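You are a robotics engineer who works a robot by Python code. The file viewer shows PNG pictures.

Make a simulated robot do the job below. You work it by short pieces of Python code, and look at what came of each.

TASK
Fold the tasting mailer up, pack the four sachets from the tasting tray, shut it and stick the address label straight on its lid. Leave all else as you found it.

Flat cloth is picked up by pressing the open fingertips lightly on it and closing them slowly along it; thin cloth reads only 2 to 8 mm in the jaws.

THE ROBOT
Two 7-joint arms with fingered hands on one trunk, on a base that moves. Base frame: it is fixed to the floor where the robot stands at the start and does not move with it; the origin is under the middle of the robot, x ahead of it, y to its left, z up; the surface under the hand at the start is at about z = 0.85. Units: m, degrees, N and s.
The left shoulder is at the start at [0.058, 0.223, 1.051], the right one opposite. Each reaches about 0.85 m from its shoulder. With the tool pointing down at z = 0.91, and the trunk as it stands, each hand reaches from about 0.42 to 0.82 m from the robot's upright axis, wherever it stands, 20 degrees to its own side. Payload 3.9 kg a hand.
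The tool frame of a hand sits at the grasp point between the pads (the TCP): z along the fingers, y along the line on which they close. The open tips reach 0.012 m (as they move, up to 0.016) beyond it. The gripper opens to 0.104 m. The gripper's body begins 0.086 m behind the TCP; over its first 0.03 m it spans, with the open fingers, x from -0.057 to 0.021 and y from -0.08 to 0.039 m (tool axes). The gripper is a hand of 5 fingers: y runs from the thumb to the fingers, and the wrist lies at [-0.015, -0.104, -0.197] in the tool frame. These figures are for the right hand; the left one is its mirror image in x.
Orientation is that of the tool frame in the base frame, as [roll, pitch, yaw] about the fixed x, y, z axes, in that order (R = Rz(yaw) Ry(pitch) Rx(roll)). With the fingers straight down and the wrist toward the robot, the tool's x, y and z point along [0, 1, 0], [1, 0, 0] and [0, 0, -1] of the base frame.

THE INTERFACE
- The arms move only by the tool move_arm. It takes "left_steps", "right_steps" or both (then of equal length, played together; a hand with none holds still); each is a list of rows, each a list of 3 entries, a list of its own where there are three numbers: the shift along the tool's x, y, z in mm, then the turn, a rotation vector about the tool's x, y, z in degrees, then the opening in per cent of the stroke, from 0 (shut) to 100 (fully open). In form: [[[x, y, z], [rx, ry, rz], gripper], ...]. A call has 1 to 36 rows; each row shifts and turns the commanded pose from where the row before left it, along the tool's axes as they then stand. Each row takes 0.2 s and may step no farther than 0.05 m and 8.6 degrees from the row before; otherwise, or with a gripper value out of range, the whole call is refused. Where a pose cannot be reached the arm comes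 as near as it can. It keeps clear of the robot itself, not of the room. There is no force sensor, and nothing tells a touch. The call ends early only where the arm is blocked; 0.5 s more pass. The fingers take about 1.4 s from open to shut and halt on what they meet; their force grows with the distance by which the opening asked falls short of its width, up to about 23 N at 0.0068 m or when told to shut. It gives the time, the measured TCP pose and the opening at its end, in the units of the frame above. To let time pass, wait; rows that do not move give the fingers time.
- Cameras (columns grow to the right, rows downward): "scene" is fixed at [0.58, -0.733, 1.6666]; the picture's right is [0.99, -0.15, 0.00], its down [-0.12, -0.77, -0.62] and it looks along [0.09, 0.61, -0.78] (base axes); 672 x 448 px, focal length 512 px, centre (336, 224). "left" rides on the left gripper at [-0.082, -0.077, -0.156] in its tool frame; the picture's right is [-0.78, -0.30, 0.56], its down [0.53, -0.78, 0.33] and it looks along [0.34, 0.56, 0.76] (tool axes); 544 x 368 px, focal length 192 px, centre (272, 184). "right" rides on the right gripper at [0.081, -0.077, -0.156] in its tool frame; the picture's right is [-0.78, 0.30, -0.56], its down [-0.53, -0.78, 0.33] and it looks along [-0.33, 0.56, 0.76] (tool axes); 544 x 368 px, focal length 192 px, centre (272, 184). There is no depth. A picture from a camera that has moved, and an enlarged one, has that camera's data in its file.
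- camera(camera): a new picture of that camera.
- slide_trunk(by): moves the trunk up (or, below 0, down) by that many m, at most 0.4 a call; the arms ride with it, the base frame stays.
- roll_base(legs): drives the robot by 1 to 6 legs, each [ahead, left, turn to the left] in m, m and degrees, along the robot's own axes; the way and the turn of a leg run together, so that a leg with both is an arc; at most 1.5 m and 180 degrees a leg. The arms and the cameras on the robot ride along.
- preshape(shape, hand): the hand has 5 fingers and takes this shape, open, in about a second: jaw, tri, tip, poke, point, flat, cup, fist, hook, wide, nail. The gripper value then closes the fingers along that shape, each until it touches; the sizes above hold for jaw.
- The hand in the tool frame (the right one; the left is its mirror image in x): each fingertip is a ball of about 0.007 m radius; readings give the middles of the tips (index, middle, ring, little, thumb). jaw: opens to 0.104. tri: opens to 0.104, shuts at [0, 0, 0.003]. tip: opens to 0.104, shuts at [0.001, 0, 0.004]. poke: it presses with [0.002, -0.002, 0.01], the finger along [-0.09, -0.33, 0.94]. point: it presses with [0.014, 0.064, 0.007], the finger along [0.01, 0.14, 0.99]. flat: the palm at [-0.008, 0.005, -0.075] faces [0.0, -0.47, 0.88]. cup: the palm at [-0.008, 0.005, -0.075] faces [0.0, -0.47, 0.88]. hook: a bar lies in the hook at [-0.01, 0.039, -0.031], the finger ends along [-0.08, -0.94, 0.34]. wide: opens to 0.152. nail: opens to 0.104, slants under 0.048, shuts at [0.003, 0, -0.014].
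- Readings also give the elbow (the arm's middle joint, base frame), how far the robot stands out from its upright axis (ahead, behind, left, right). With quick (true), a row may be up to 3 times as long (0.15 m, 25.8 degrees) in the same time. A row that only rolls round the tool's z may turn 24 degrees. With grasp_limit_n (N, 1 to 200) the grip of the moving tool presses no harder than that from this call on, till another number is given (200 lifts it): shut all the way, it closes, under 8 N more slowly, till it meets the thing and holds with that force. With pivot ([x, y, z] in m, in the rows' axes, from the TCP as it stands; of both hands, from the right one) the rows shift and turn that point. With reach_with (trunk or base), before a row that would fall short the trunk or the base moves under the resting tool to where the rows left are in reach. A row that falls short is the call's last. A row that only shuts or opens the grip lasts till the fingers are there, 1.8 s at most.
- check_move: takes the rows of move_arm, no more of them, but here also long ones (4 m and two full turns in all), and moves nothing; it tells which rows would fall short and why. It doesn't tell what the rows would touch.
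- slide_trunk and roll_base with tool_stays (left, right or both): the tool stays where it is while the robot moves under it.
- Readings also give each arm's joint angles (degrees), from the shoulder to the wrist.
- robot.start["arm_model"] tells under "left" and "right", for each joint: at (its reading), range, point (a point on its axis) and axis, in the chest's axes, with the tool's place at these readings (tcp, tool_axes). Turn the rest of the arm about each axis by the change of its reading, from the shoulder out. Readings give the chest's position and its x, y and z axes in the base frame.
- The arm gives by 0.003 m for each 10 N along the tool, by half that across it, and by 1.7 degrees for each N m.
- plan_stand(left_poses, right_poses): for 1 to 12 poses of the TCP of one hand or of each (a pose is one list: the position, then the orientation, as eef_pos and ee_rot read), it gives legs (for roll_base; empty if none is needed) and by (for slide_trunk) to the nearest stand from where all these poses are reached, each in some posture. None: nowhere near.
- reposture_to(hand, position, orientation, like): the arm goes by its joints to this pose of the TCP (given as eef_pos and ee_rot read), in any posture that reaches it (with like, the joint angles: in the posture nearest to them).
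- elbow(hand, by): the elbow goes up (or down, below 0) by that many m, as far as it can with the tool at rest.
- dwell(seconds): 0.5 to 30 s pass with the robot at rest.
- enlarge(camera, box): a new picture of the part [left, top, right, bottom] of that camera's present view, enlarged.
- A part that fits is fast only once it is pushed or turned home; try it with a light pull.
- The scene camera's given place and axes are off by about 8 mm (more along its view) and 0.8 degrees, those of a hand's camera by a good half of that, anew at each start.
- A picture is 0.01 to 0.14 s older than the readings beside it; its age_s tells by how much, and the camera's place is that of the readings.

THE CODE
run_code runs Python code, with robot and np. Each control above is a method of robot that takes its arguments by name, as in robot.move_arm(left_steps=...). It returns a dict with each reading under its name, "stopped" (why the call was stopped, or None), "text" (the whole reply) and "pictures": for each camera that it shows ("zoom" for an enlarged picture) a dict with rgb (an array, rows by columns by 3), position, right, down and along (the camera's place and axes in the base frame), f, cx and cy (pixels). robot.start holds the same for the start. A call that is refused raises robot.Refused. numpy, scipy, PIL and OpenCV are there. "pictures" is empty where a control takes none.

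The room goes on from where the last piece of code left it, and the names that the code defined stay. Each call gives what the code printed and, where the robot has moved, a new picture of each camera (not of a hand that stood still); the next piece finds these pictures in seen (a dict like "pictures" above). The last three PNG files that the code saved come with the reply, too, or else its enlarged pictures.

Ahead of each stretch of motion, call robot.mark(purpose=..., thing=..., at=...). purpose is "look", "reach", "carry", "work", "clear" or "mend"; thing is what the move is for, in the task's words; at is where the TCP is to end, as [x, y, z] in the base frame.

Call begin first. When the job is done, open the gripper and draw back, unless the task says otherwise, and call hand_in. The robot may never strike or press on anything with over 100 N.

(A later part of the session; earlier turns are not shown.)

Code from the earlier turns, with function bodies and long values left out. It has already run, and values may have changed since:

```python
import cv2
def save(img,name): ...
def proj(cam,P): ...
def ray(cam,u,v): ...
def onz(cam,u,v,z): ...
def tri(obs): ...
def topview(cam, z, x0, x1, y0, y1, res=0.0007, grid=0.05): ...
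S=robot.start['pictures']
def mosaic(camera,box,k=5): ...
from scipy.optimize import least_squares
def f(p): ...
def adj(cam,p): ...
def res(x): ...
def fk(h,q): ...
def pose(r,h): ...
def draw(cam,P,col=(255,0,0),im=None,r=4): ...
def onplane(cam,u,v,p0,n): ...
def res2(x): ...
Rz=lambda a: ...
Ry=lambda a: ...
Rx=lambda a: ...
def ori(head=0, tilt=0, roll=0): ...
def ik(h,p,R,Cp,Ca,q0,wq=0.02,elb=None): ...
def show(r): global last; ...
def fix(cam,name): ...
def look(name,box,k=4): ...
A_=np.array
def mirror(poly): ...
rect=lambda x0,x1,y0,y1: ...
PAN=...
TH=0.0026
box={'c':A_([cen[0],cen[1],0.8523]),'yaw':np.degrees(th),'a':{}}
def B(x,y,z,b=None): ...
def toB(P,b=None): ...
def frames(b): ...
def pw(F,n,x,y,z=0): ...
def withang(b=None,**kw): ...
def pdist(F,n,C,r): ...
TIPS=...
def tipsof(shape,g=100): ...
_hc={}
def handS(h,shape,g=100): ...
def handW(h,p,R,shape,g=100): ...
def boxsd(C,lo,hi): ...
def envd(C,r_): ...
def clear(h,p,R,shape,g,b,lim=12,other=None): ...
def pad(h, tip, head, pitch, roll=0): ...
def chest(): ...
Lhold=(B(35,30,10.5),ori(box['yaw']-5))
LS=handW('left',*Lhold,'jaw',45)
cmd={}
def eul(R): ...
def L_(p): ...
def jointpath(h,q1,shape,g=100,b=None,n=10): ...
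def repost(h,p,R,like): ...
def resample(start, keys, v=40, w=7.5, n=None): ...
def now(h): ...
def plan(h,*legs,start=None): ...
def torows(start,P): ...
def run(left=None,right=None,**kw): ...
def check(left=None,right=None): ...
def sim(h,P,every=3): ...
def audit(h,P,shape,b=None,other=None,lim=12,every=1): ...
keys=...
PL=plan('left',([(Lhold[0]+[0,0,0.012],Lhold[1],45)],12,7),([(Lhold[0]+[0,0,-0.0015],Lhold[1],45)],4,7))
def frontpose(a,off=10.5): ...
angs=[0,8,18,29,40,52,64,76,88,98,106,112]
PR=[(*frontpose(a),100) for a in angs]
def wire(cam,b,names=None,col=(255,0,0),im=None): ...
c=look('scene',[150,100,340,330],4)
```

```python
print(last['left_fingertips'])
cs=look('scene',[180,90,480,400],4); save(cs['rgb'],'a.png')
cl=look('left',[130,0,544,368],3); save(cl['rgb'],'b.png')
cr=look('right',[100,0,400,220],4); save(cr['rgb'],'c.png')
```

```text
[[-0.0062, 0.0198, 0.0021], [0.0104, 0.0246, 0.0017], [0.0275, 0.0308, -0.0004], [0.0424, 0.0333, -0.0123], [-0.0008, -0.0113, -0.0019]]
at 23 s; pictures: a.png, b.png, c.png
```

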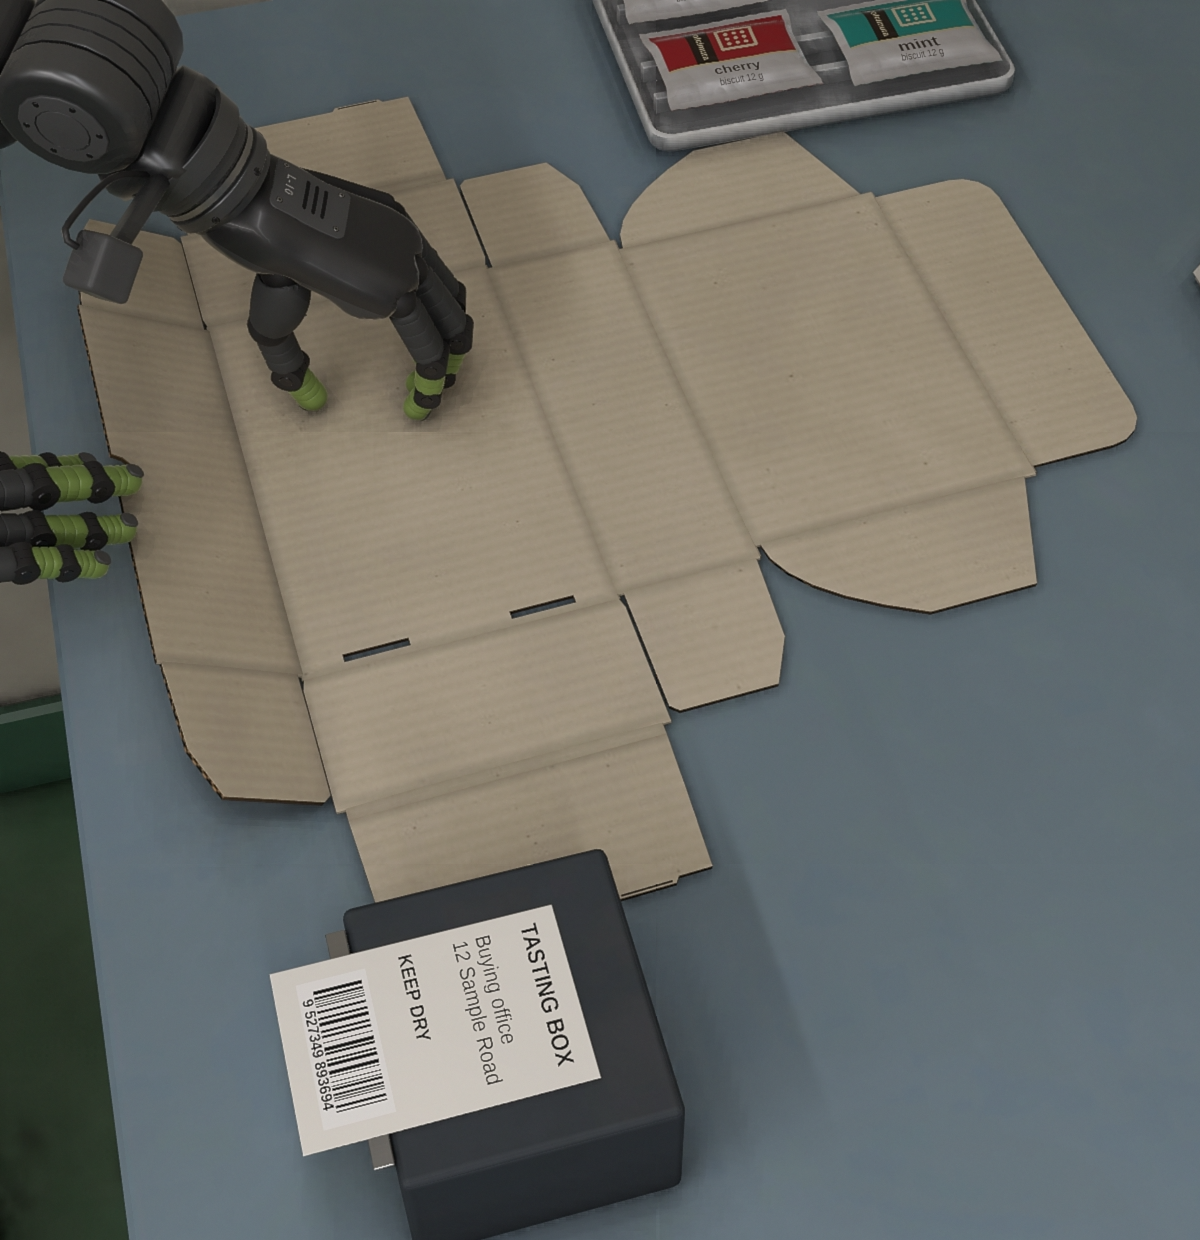

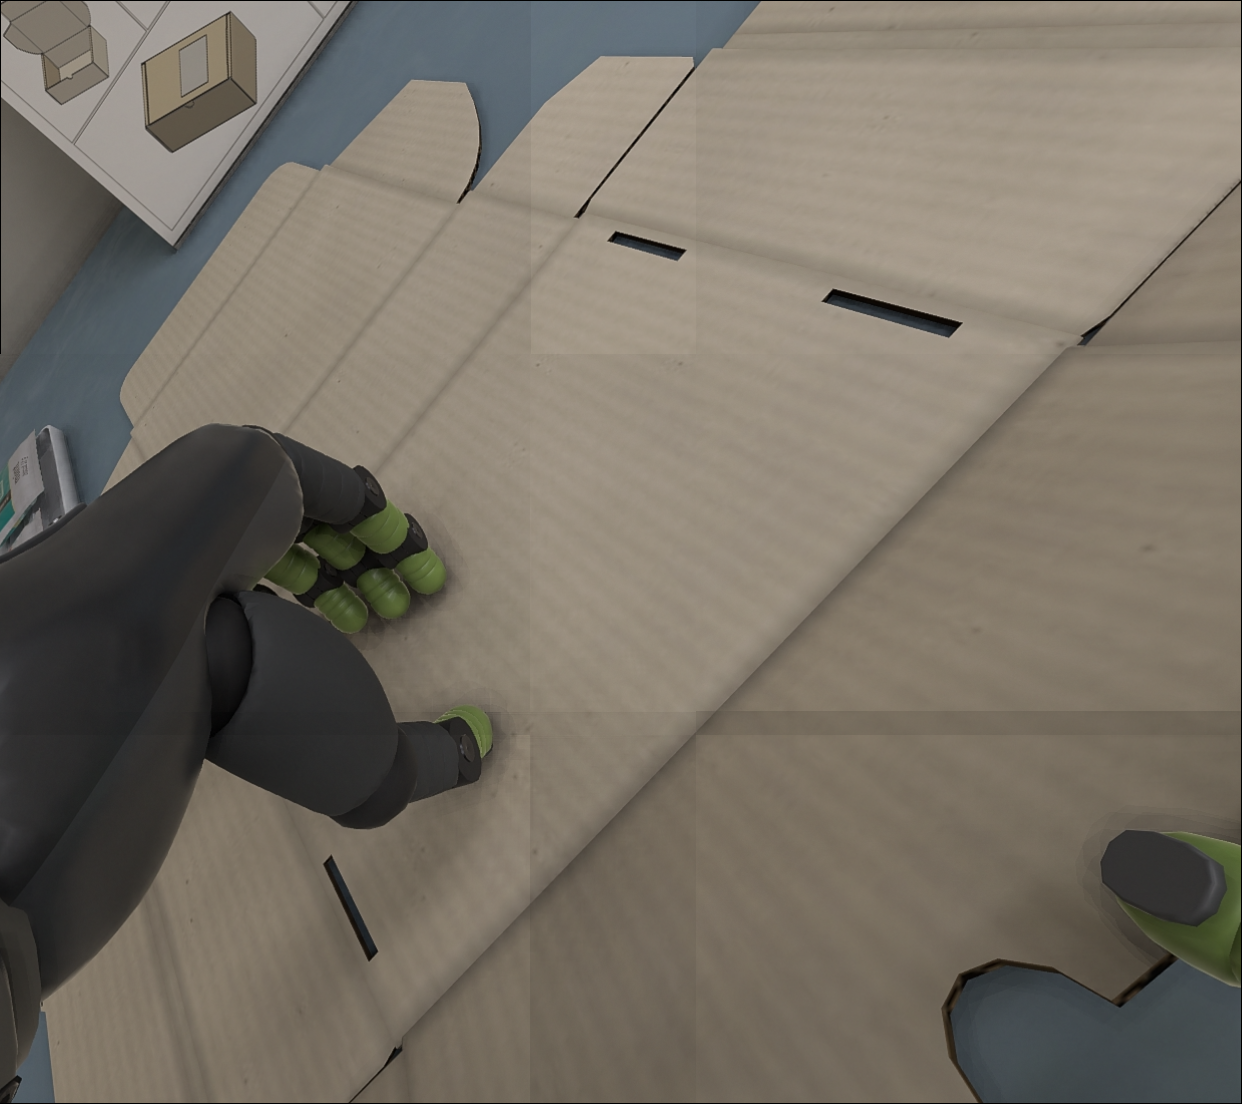

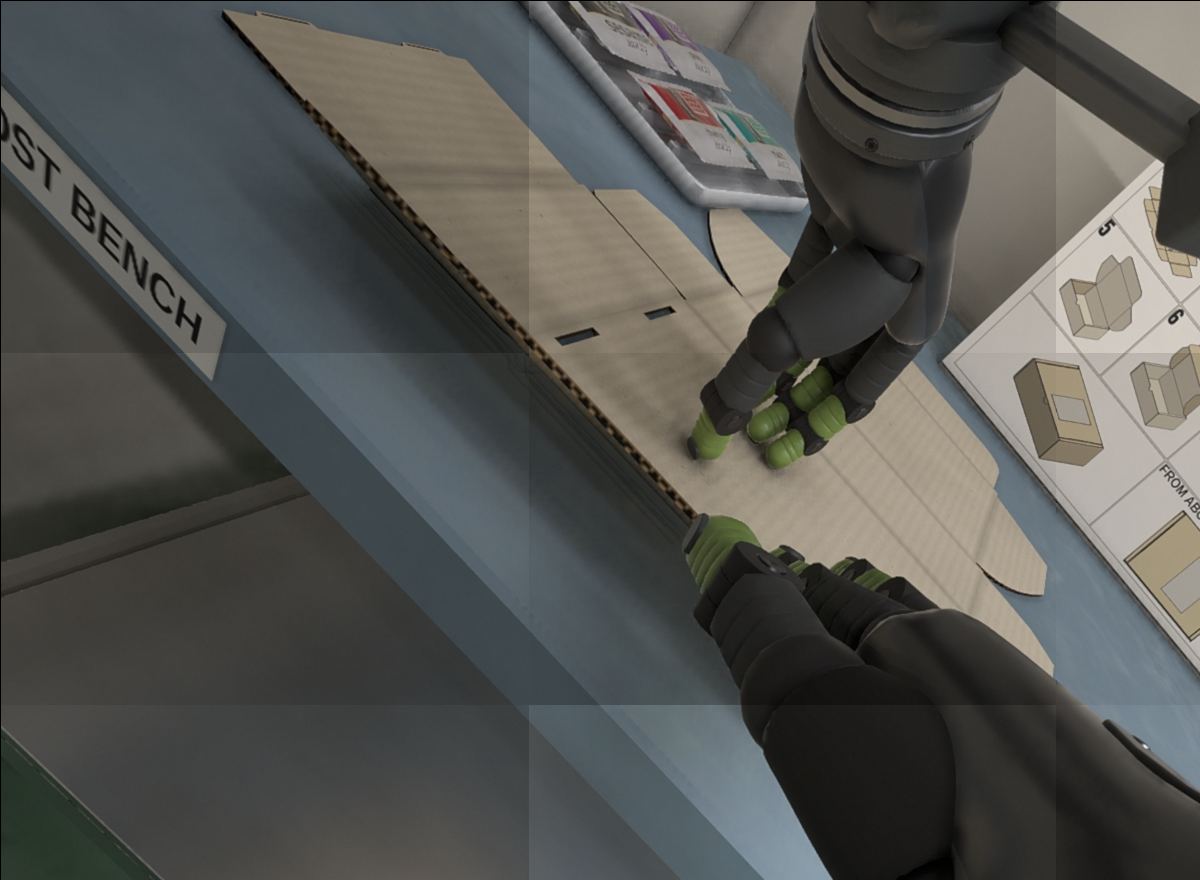

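```python
def fit(obs,free,b=None,pose_=True,z=False):
    b=b or box
    def mk(x):
        c=withang(b,**dict(zip(free,x[4:])))
        if pose_: c['c']=b['c']+[x[0],x[1],x[3] if z else 0]; c['yaw']=b['yaw']+x[2]
        return c
    def f(x):
        F=frames(mk(x)); r=[]
        for cam,n,P,uv in obs: r+=list(proj(cam,pw(F,n,P[0],P[1],P[2] if len(P)>2 else TH*500))[0]-uv)
        return np.r_[r,x[:4]*1e-3]
    x0=np.r_[0,0,0,0,[b.get('tilt',0) if k=='tilt' else b['a'].get(k,0) for k in free]]
    s=least_squares(f,x0,x_scale=np.r_[.01,.01,1,.01,np.ones(len(free))]); c=mk(s.x)
    print('c',c['c'].round(4),'yaw %.1f'%c['yaw'],{k:round(float(v),1) for k,v in c['a'].items()},'tilt',c.get('tilt'),'res',s.fun[:-4].round(0)); return c
box=fit([(cs,'base',(-42,-117.3),(377,650)),(cs,'base',(42,-117.3),(543,607)),(cs,'base',(81,122),(488,265)),(cs,'base',(-81,122),(205,327)),(cs,'lid',(310.5,-113),(1035,474)),(cs,'lid',(310.5,113),(873,193)),(cs,'front',(-154.5,-121.3),(158,663)),(cs,'front',(-154.5,121.3),(80,305)),
 (cl,'base',(-42,-117.3),(892,313)),(cl,'base',(42,-117.3),(647,246)),(cl,'base',(-42,117.3),(351,908))],['front'],withang(front=30))
def tipsW(h):
    p,R=pose(last,h); return p+A_(last[h+'_fingertips'])@R.T
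r=robot.dwell(seconds=0.5) if False else None
print(toB(tipsW('right')).round(),toB(tipsW('left')).round())
c0=S['scene']['rgb'].astype(float); c1=robot.camera(camera='scene')['pictures']['scene']['rgb'].astype(float)
def shift(bx):
    a=cv2.cvtColor(c0[bx[1]:bx[3],bx[0]:bx[2]].astype(np.uint8),cv2.COLOR_RGB2GRAY).astype(np.float32); b=cv2.cvtColor(robot.camera(camera='scene')['pictures']['scene']['rgb'][bx[1]:bx[3],bx[0]:bx[2]],cv2.COLOR_RGB2GRAY).astype(np.float32)
    return cv2.phaseCorrelate(a,b,cv2.createHanningWindow(a.shape[::-1],cv2.CV_32F))
print(shift([320,60,440,124]),shift([250,320,360,405]))
```

```text
c [ 0.5673 -0.0298  0.8523] yaw 9.2 {'front': 33.8} tilt None res [-0.  3.  1.  3.  2.  2. -0.  4.  5.  0.  1. -1.  0.  1. -1. -1. -1.  2. -0.  1. -2.  3.]
[[-155.   -7.   52.]
 [-136.  -24.   55.]
 [-142.  -48.   53.]
 [-158.  -77.   64.]
 [-203.    9.   72.]] [[  7.  28.   9.]
 [ 17.  42.   9.]
 [ 28.  56.  12.]
 [ 35.  70.  23.]
 [-21.  44.  13.]]
((-0.08455885545320285, -1.271500656607941), 0.8691643190880617) ((-0.0132330250662136, 0.008636466675881138), 0.9946202165992172)
at 23 s; pictures: none, as the robot has not moved
```

```python
box['c'][1]+=0.001
goal={'c':A_([0.422,-0.015,0.8525]),'yaw':6.45,'a':{'front':34}}
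def frontpose(a,off=10.5,b=None,r=None):
    b=b or box; F=frames(withang(b,front=a)); tip=pw(F,'front',-81-(r or np.interp(a,[30,80],[54,52])),-48,-off)
    return pad('right',tip,40,np.interp(a,[0,30,90,130],[0,4,14,36]))
Rh=ori(box['yaw']-12); ph=B(35,10,11)
PL=plan('left',([(cmd['left'][0]+[0,0,0.014],cmd['left'][1],45)],8),([(ph+[0,0,0.012],Rh,0)],9,4),([(ph+[0,0,0.010],Rh,0)],1),([(ph-[0,0,0.005],Rh,0)],4))
PR=plan('right',([pad('right',(0.38,-0.075,0.908),30,22),pad('right',(0.32,-0.07,0.885),36,10),frontpose(34,28,goal)],18,5))
audit('right',PR,'flat',other=handW('left',ph,Rh,'jaw',0),lim=8); sim('right',PR,3); sim('left',PL,6); print(len(PL),len(PR))
r=check(PL,PR)
```

```text
0 [ 33.  29. -65. 124.   2. -77.  55.] 0.0 elb [ 0.15 -0.48  0.96] wr [ 0.2  -0.19  1.03]
3 [ 23.  35. -70. 128. -18. -64.  61.] 0.0 elb [ 0.1  -0.52  0.94] wr [ 0.14 -0.22  0.98]
6 [ 12.  38. -73. 123. -43. -49.  73.] 0.0 elb [ 0.05 -0.54  0.94] wr [ 0.1  -0.24  0.91]
8 [  7.  40. -73. 118. -60. -41.  86.] 0.0 elb [ 0.03 -0.55  0.94] wr [ 0.08 -0.26  0.87]
0 [ 54.   8. -40.  63.  27. -67.  14.] 0.0 elb [0.17 0.15 1.01] wr [0.45 0.04 1.07]
6 [ 61.   1. -40.  48.  24. -63.  17.] 0.0 elb [0.2  0.11 1.05] wr [0.48 0.02 1.07]
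12 [ 64.  -3. -40.  38.  23. -58.  18.] 0.0 elb [0.21 0.09 1.06] wr [0.5  0.01 1.06]
14 [ 63.  -3. -40.  37.  22. -57.  18.] 0.0 elb [0.21 0.09 1.06] wr [0.5  0.01 1.06]
15 9
every row is in reach
left fingertips at the last pose, as now bent (base frame): [[0.631, -0.021, 0.854], [0.631, -0.004, 0.854], [0.633, 0.012, 0.858], [0.635, 0.027, 0.87], [0.572, -0.013, 0.855]]
right fingertips at the last pose, as now bent (base frame): [[0.264, -0.069, 0.853], [0.286, -0.079, 0.863], [0.292, -0.101, 0.851], [0.288, -0.135, 0.853], [0.21, -0.076, 0.85]]
at 23 s; pictures: scene
```

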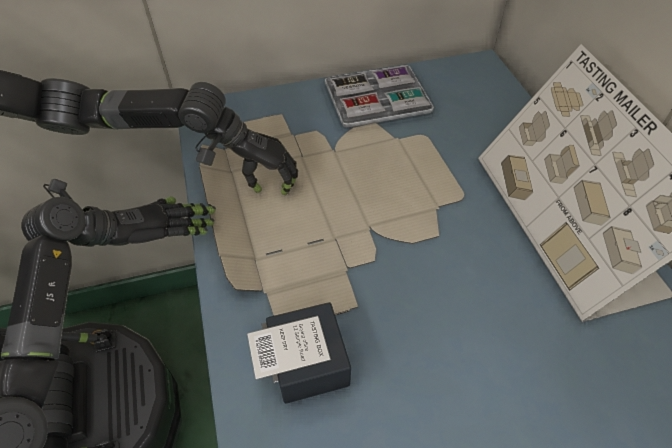

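```python
robot.mark(purpose='mend',thing='tasting mailer',at=L_(PL[-1][0]))
r=run(PL,PR); print(toB(tipsW('left')).round(1))
print(robot.camera(camera='left').keys())
```

```text
t 26.8 stopped None
left [0.6016, -0.0116, 0.8643] [179.9, -0.1, 87.0] w 0.0002 jaw q [64.8, -1.5, -46.3, 38.0, 27.4, -56.7, 20.6] elb [0.2064, 0.0975, 1.0659]
right [0.2251, -0.1179, 0.7768] [142.6, -0.1, 130.0] w 0.0 flat q [6.9, 39.9, -72.5, 117.6, -60.0, -40.7, 86.1] elb [0.0267, -0.5487, 0.9387]
left err mm [1.3 1.8 6. ] deg [ 0.1 -0.1 -0.2] tips [[-7.0, -0.1, 3.1], [10.5, 3.6, 3.2], [27.3, 3.7, 0.0], [43.8, 5.6, -12.5], [0.5, 2.5, -1.1]]
right err mm [ 1.2 -0.8 -1.5] deg [ 0.1  0.  -0. ] tips [[10.9, 93.1, -20.5], [-11.2, 106.5, -19.8], [-33.1, 94.8, -19.9], [-55.0, 74.5, -36.7], [40.1, 56.3, -47.9]]
[[35.   4.7  8.9]
 [42.3 21.1  8.8]
 [46.  37.5 12.1]
 [51.3 53.2 24.6]
 [39.1 11.5 13.1]]
dict_keys(['stopped', 'text', 'taken', 'pictures'])
at 27 s; pictures: scene, right, left
```

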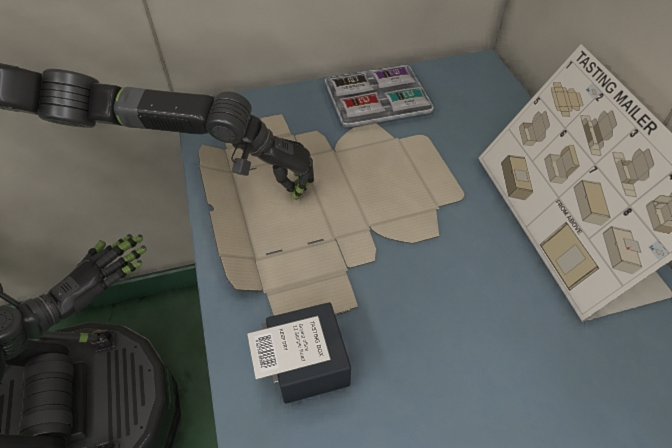

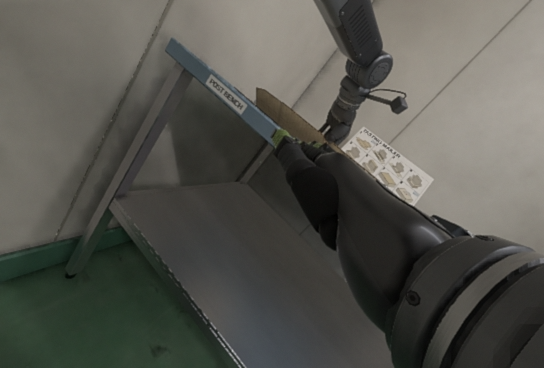

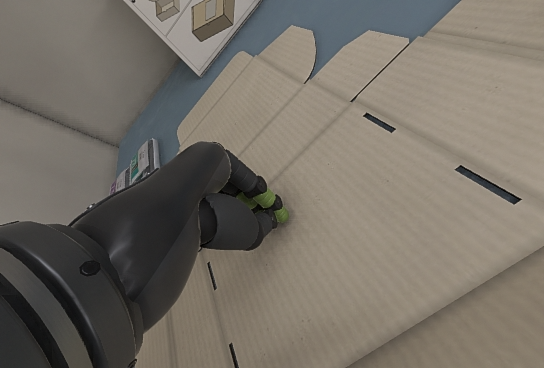

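```python
TIPS['shut']=A_([[7,1,3.1],[-10.5,4,3.2],[-27.3,4,0],[-43.8,6,-12.5],[0,-2,0.]]); _hc.clear()
def carry(p,R,b0,b1,dz=0):
    D=Rz(b1['yaw']-b0['yaw']); q=b1['c']+D@(p-b0['c']); q[2]=p[2]+dz; return q,D@R
mid={'c':A_([0.477,-0.033,0.8525]),'yaw':6.45}
PL=plan('left',([(cmd['left'][0]+[0,0,0.002],cmd['left'][1],0)],5),([carry(*cmd['left'],box,mid,0.002),carry(*cmd['left'],box,goal,0.002)],16),([carry(*cmd['left'],box,goal,0)],5))
robot.mark(purpose='carry',thing='tasting mailer',at=L_(PL[-1][0]))
r=run(PL)
cs=look('scene',[110,90,430,360],4); box=dict(goal); save(wire(cs,box),'a.png')
```

```text
t 29.7 stopped None
left [0.4549, -0.0004, 0.8643] [179.5, 0.1, 84.5] w 0.0002 jaw q [45.8, 19.7, -49.5, 91.6, 24.6, -76.0, 35.4] elb [0.125, 0.2073, 0.9885]
right [0.2248, -0.1182, 0.7769] [142.6, -0.1, 129.9] w 0.0 flat q [6.9, 39.9, -72.5, 117.5, -60.1, -40.6, 86.2] elb [0.0278, -0.5488, 0.9387]
left err mm [-0.8  0.7  6. ] deg [-0.1 -0.5  0.1] tips [[-6.7, 0.2, 3.1], [10.5, 3.6, 3.2], [26.1, 3.2, 0.1], [41.8, 4.8, -12.2], [1.5, 2.0, -0.6]]
at 30 s; pictures: scene, left, a.png
```

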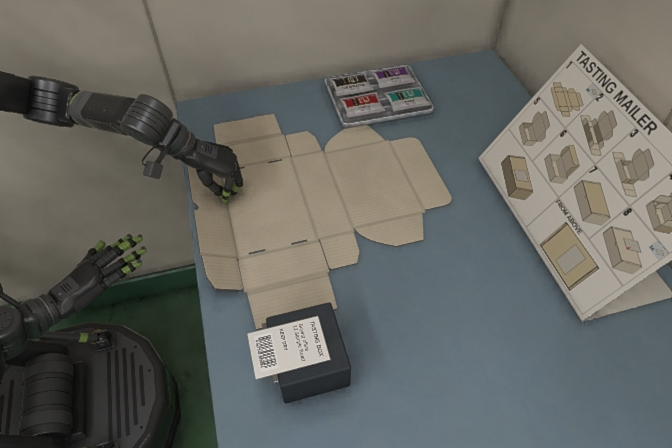

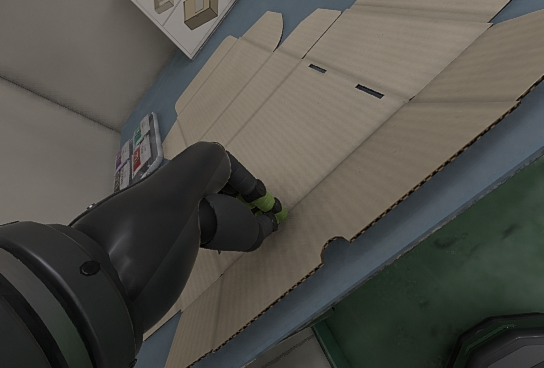

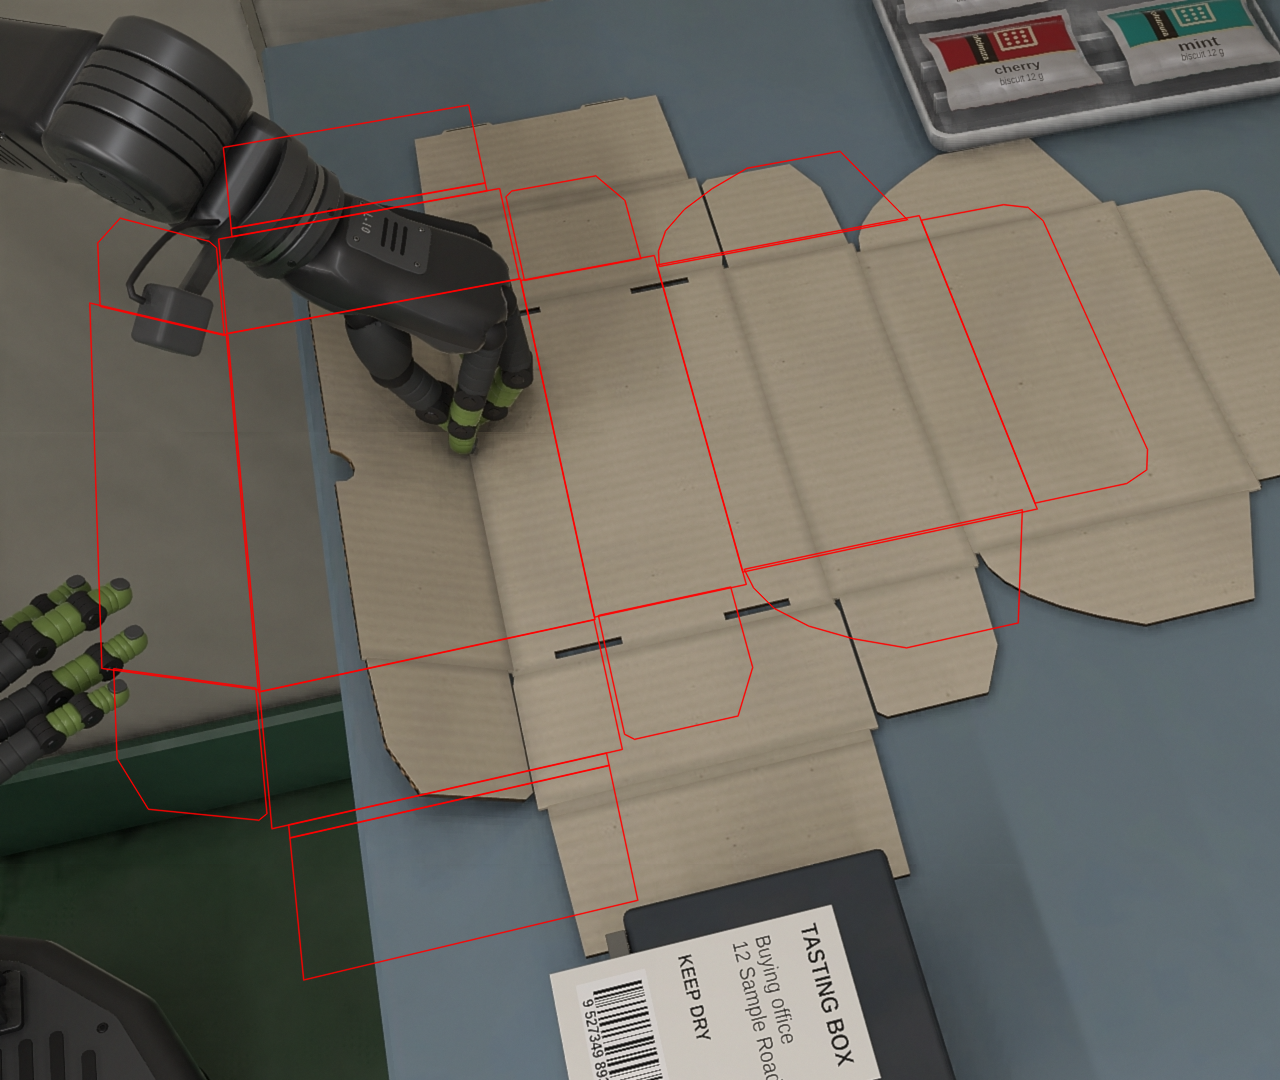

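```python
box={'c':A_([0.535,-0.03,0.8525]),'yaw':7,'a':{'front':34}}
box=fit([(cs,'base',(-42,-117.3),(588,648)),(cs,'base',(42,-117.3),(757,609)),(cs,'base',(42,117.3),(659,286)),(cs,'lid',(310.5,-113),(1260,489)),(cs,'lid',(310.5,113),(1114,202)),(cs,'front',(-154.5,-121.3),(366,660)),(cs,'iL',(-73,279.5),(416,140))],['front'])
print(toB(tipsW('left')).round(1)); p,R=pose(last,'left'); print(clear('left',p,R,'jaw',0,box,15))
cl=look('left',[150,0,544,368],3); save(wire(cl,box),'a.png')
```

```text
c [ 0.5385 -0.0237  0.8525] yaw 7.3 {'front': 32.0} tilt None res [ 0.  2.  0.  2.  0.  0.  4. -2.  1. -2. -3. -2. -2. -1.]
[[-81.2  27.2   8.7]
 [-74.1  43.2   8.6]
 [-71.1  58.5  11.7]
 [-66.1  73.5  24. ]
 [-77.7  34.8  12.4]]
base:midT 1(-74,43) | front:idxT -0(-86,27) | table:midT 4
at 30 s; pictures: a.png
```

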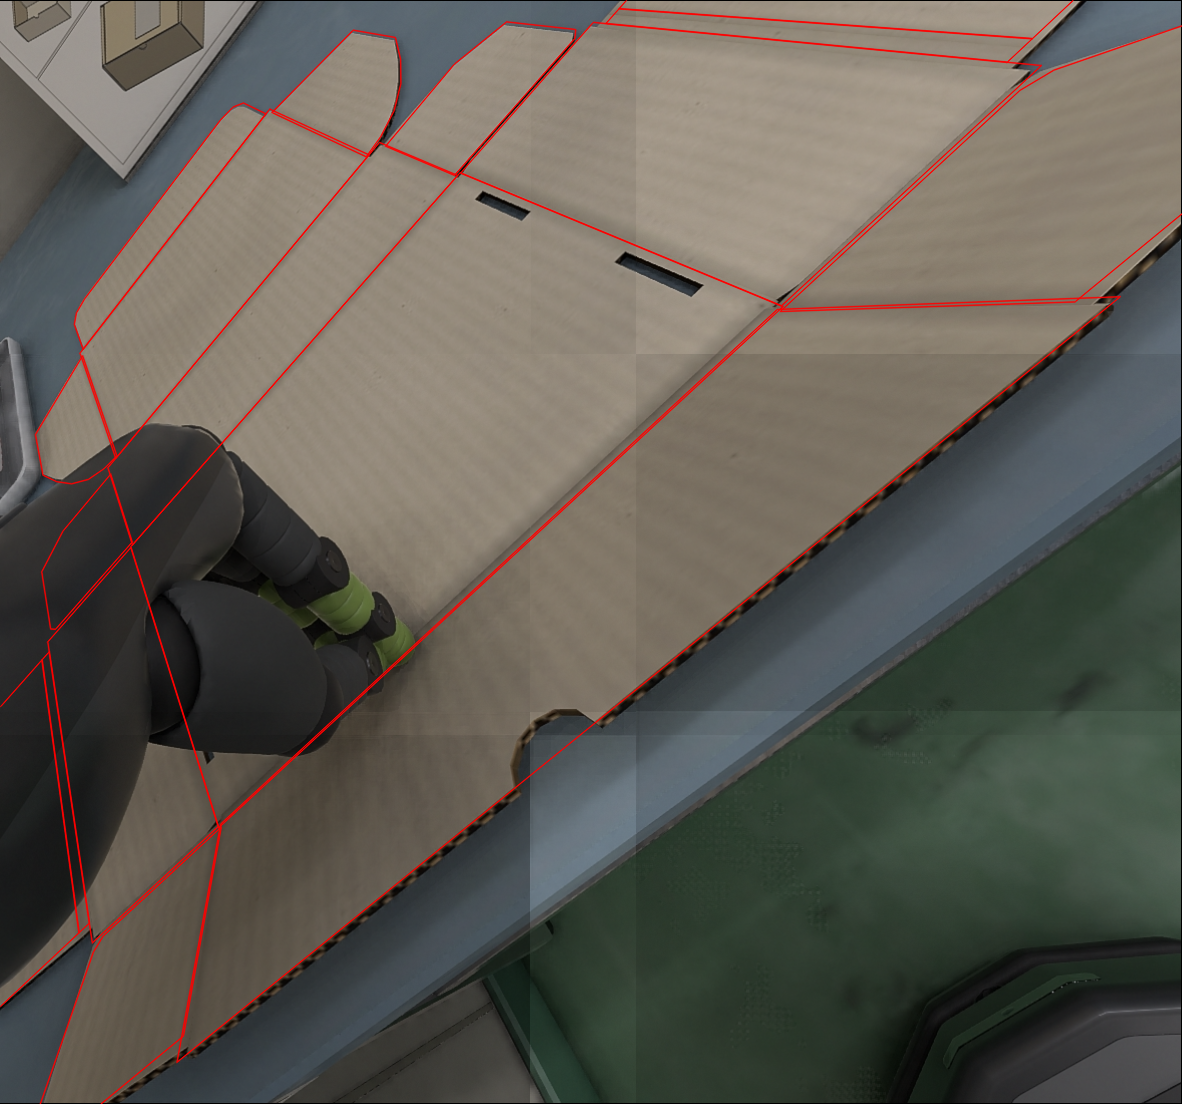

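```python
goal={'c':A_([0.422,-0.017,0.8525]),'yaw':6.45,'a':{'front':32}}
e=carry(*cmd['left'],box,goal,0.0042)
ph=B(32,5,11,goal); Rh=ori(goal['yaw']-12)
PL=plan('left',([(cmd['left'][0]+[0,0,0.0042],cmd['left'][1],0)],5),([e],15),([(e[0]+[0.012,0,0.008],e[1])],15),([(ph+[-0.01,0,0.008],Rh)],28))
robot.mark(purpose='carry',thing='tasting mailer',at=L_(e[0]))
r=run(PL)
cs=look('scene',[110,90,430,360],4); box=dict(goal); save(wire(cs,box),'a.png')
```

```text
t 33.8 stopped None
left [0.444, -0.0079, 0.8686] [179.8, 0.0, 84.5] w 0.0002 jaw q [45.1, 19.5, -49.4, 94.6, 23.8, -78.9, 36.5] elb [0.1195, 0.2057, 0.9821]
right [0.2255, -0.1181, 0.7772] [142.6, -0.1, 129.9] w 0.0 flat q [6.9, 40.0, -72.5, 117.6, -60.0, -40.6, 86.2] elb [0.0265, -0.5493, 0.9376]
left err mm [ 0.8  0.5 -2.9] deg [-0.  -0.2  0. ] tips [[-5.2, -1.0, 2.5], [12.3, 5.2, 4.3], [27.3, 3.9, -0.1], [42.2, 5.8, -12.4], [3.2, 3.2, -1.4]]
at 34 s; pictures: scene, left, a.png
```

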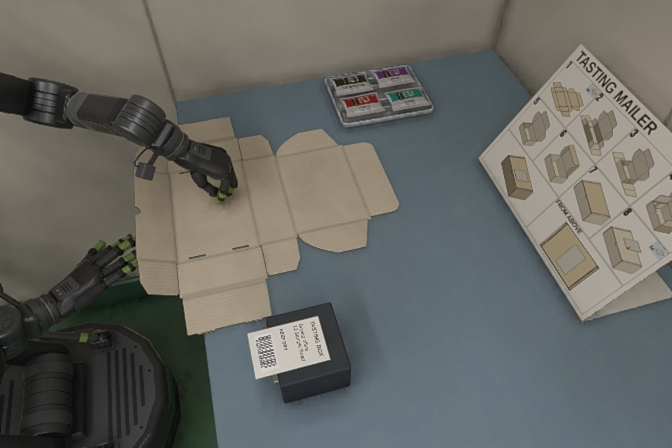

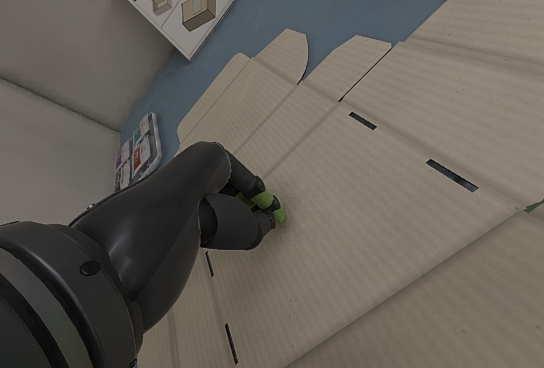

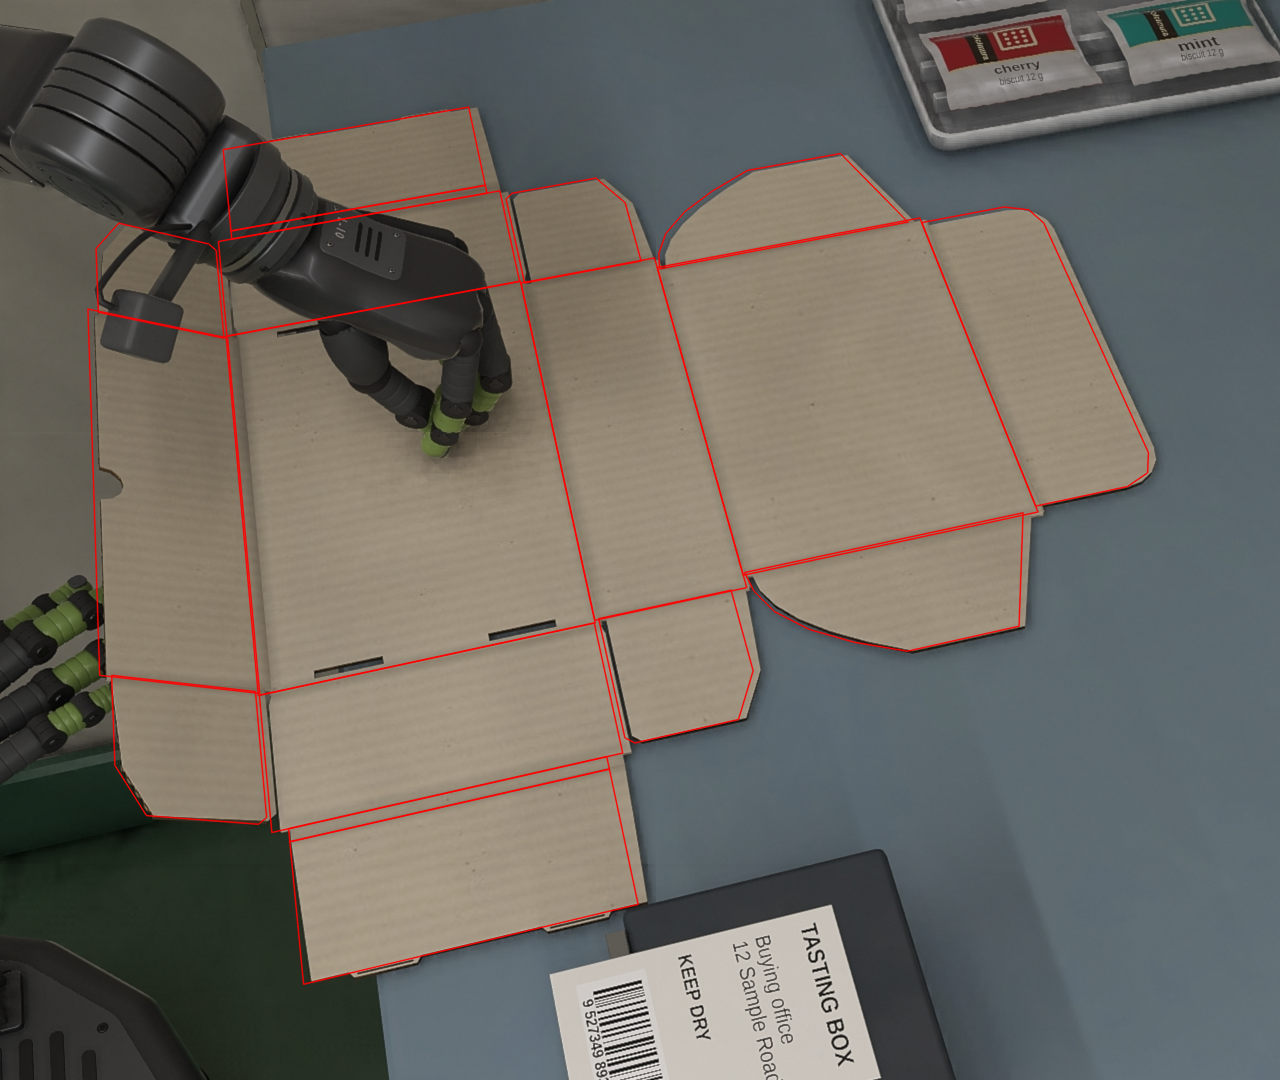

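```python
box=fit([(cs,'base',(-42,-117.3),(349,667)),(cs,'base',(42,-117.3),(522,630)),(cs,'lid',(310.5,-113),(1044,514)),(cs,'lid',(310.5,113),(924,218)),(cs,'front',(-154.5,-121.3),(106,677)),(cs,'iL',(73,279.5),(477,107))],['front'])
ph=B(30,5,0); ph[2]=0.8595
PL=plan('left',([(ph,Rh)],6))
angs=[32,32,32,38,48,60,72,82,90]; offs=[24,18,12]+[10.5]*6
PR=[(*frontpose(a,o),100) for a,o in zip(angs,offs)]
audit('right',PR,'flat',lambda i:withang(front=angs[i]),other=handW('left',ph,Rh,'jaw',0),lim=8); print(len(PL))
robot.mark(purpose='work',thing='tasting mailer front wall',at=L_(PR[-1][0]))
r=run(PL,PR)
cs=look('scene',[110,130,300,330],5); save(wire(cs,withang(front=90),['base','front','eFR','eFL']),'a.png')
```

```text
c [ 0.4257 -0.0169  0.8525] yaw 6.3 {'front': 30.1} tilt None res [-2.  1. -1.  1.  1. -2.  3. -0. -0. -0. -1. -1.]
2 front:midT 3(-135,-48)
3 front:ringT 2(-132,-72)
4 front:ringT 1(-131,-72)
5 front:ringT 0(-132,-72)
6 front:ringT -0(-132,-72)
7 front:ringT -1(-132,-72)
8 front:ringT -1(-133,-72)
3
t 36.0 stopped None
left [0.4583, -0.0087, 0.8671] [179.1, 0.0, 84.4] w 0.0002 jaw q [45.8, 18.4, -49.4, 91.2, 23.4, -76.4, 35.4] elb [0.1208, 0.2049, 0.9853]
right [0.2656, -0.1219, 0.8356] [151.7, 0.0, 130.1] w 0.0 flat q [22.8, 42.6, -73.3, 128.6, -23.0, -51.1, 64.6] elb [0.0943, -0.552, 0.9665]
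left err mm [ 3.4 -0.1  7.6] deg [-0.1 -0.9 -0. ] tips [[-5.2, -1.0, 2.5], [12.3, 5.6, 3.5], [27.3, 3.9, -0.1], [42.2, 5.8, -12.4], [3.0, 5.3, -0.8]]
right err mm [-2.1 -1.  -0.7] deg [ 0.2 -0.2  0.1] tips [[10.5, 92.4, -21.2], [-10.3, 107.1, -20.9], [-32.0, 96.0, -24.5], [-55.0, 74.5, -36.7], [40.1, 56.3, -47.9]]
at 36 s; pictures: scene, right, left, a.png
```

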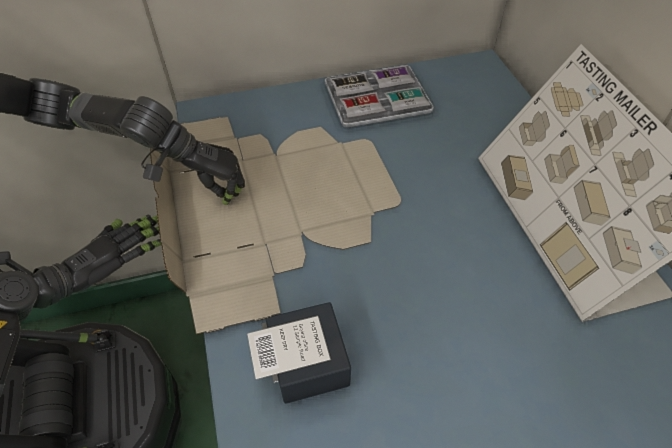

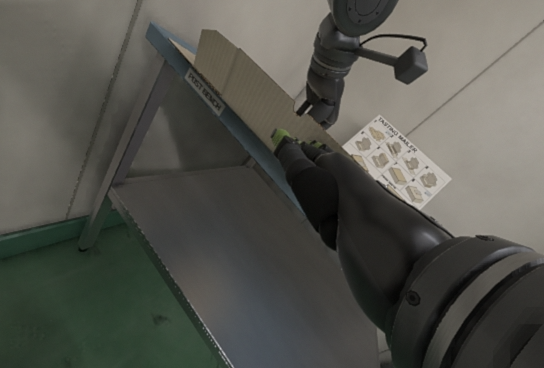

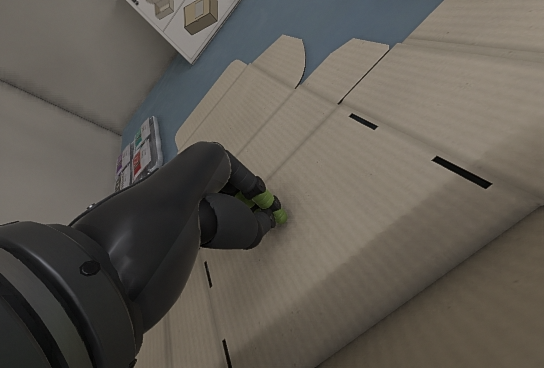

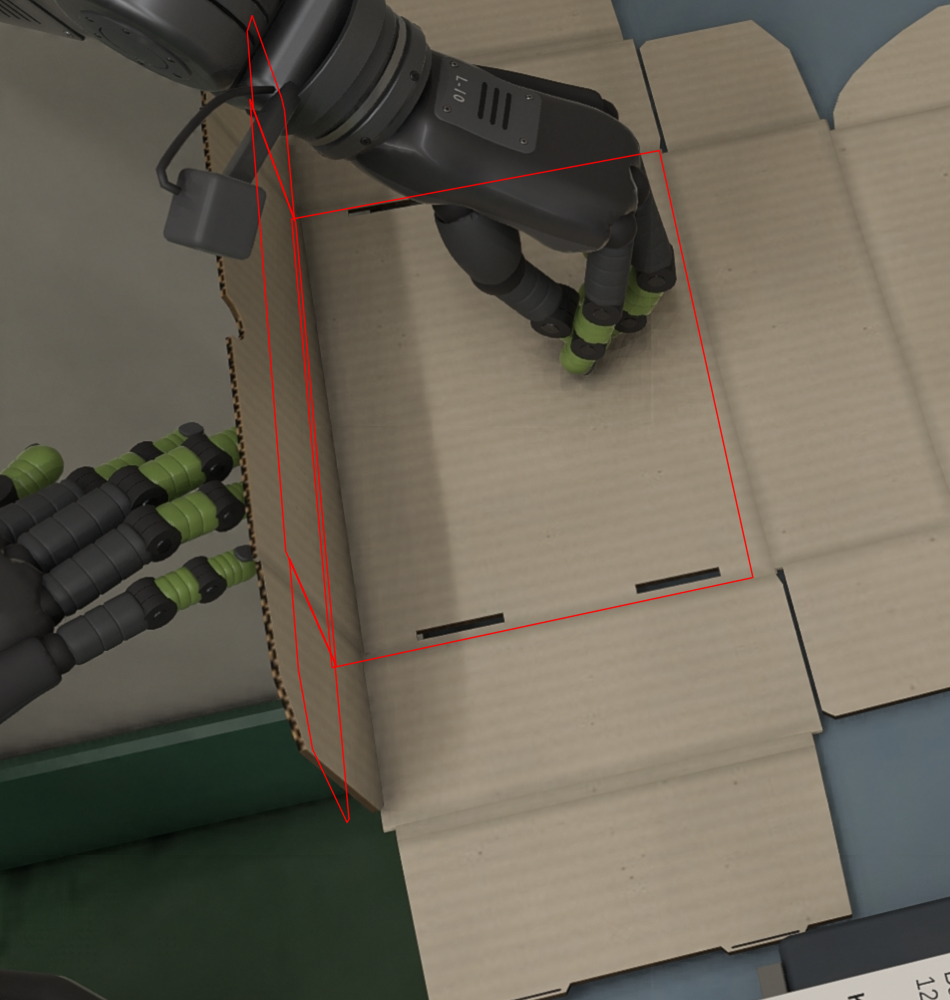

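```python
cs=look('scene',[110,90,430,360],4); save(cs['rgb'],'a.png')
cl=look('left',[150,0,544,368],3); save(cl['rgb'],'b.png')
cr=look('right',[120,0,400,220],4); save(cr['rgb'],'c.png')
```

```text
at 36 s; pictures: a.png, b.png, c.png
```

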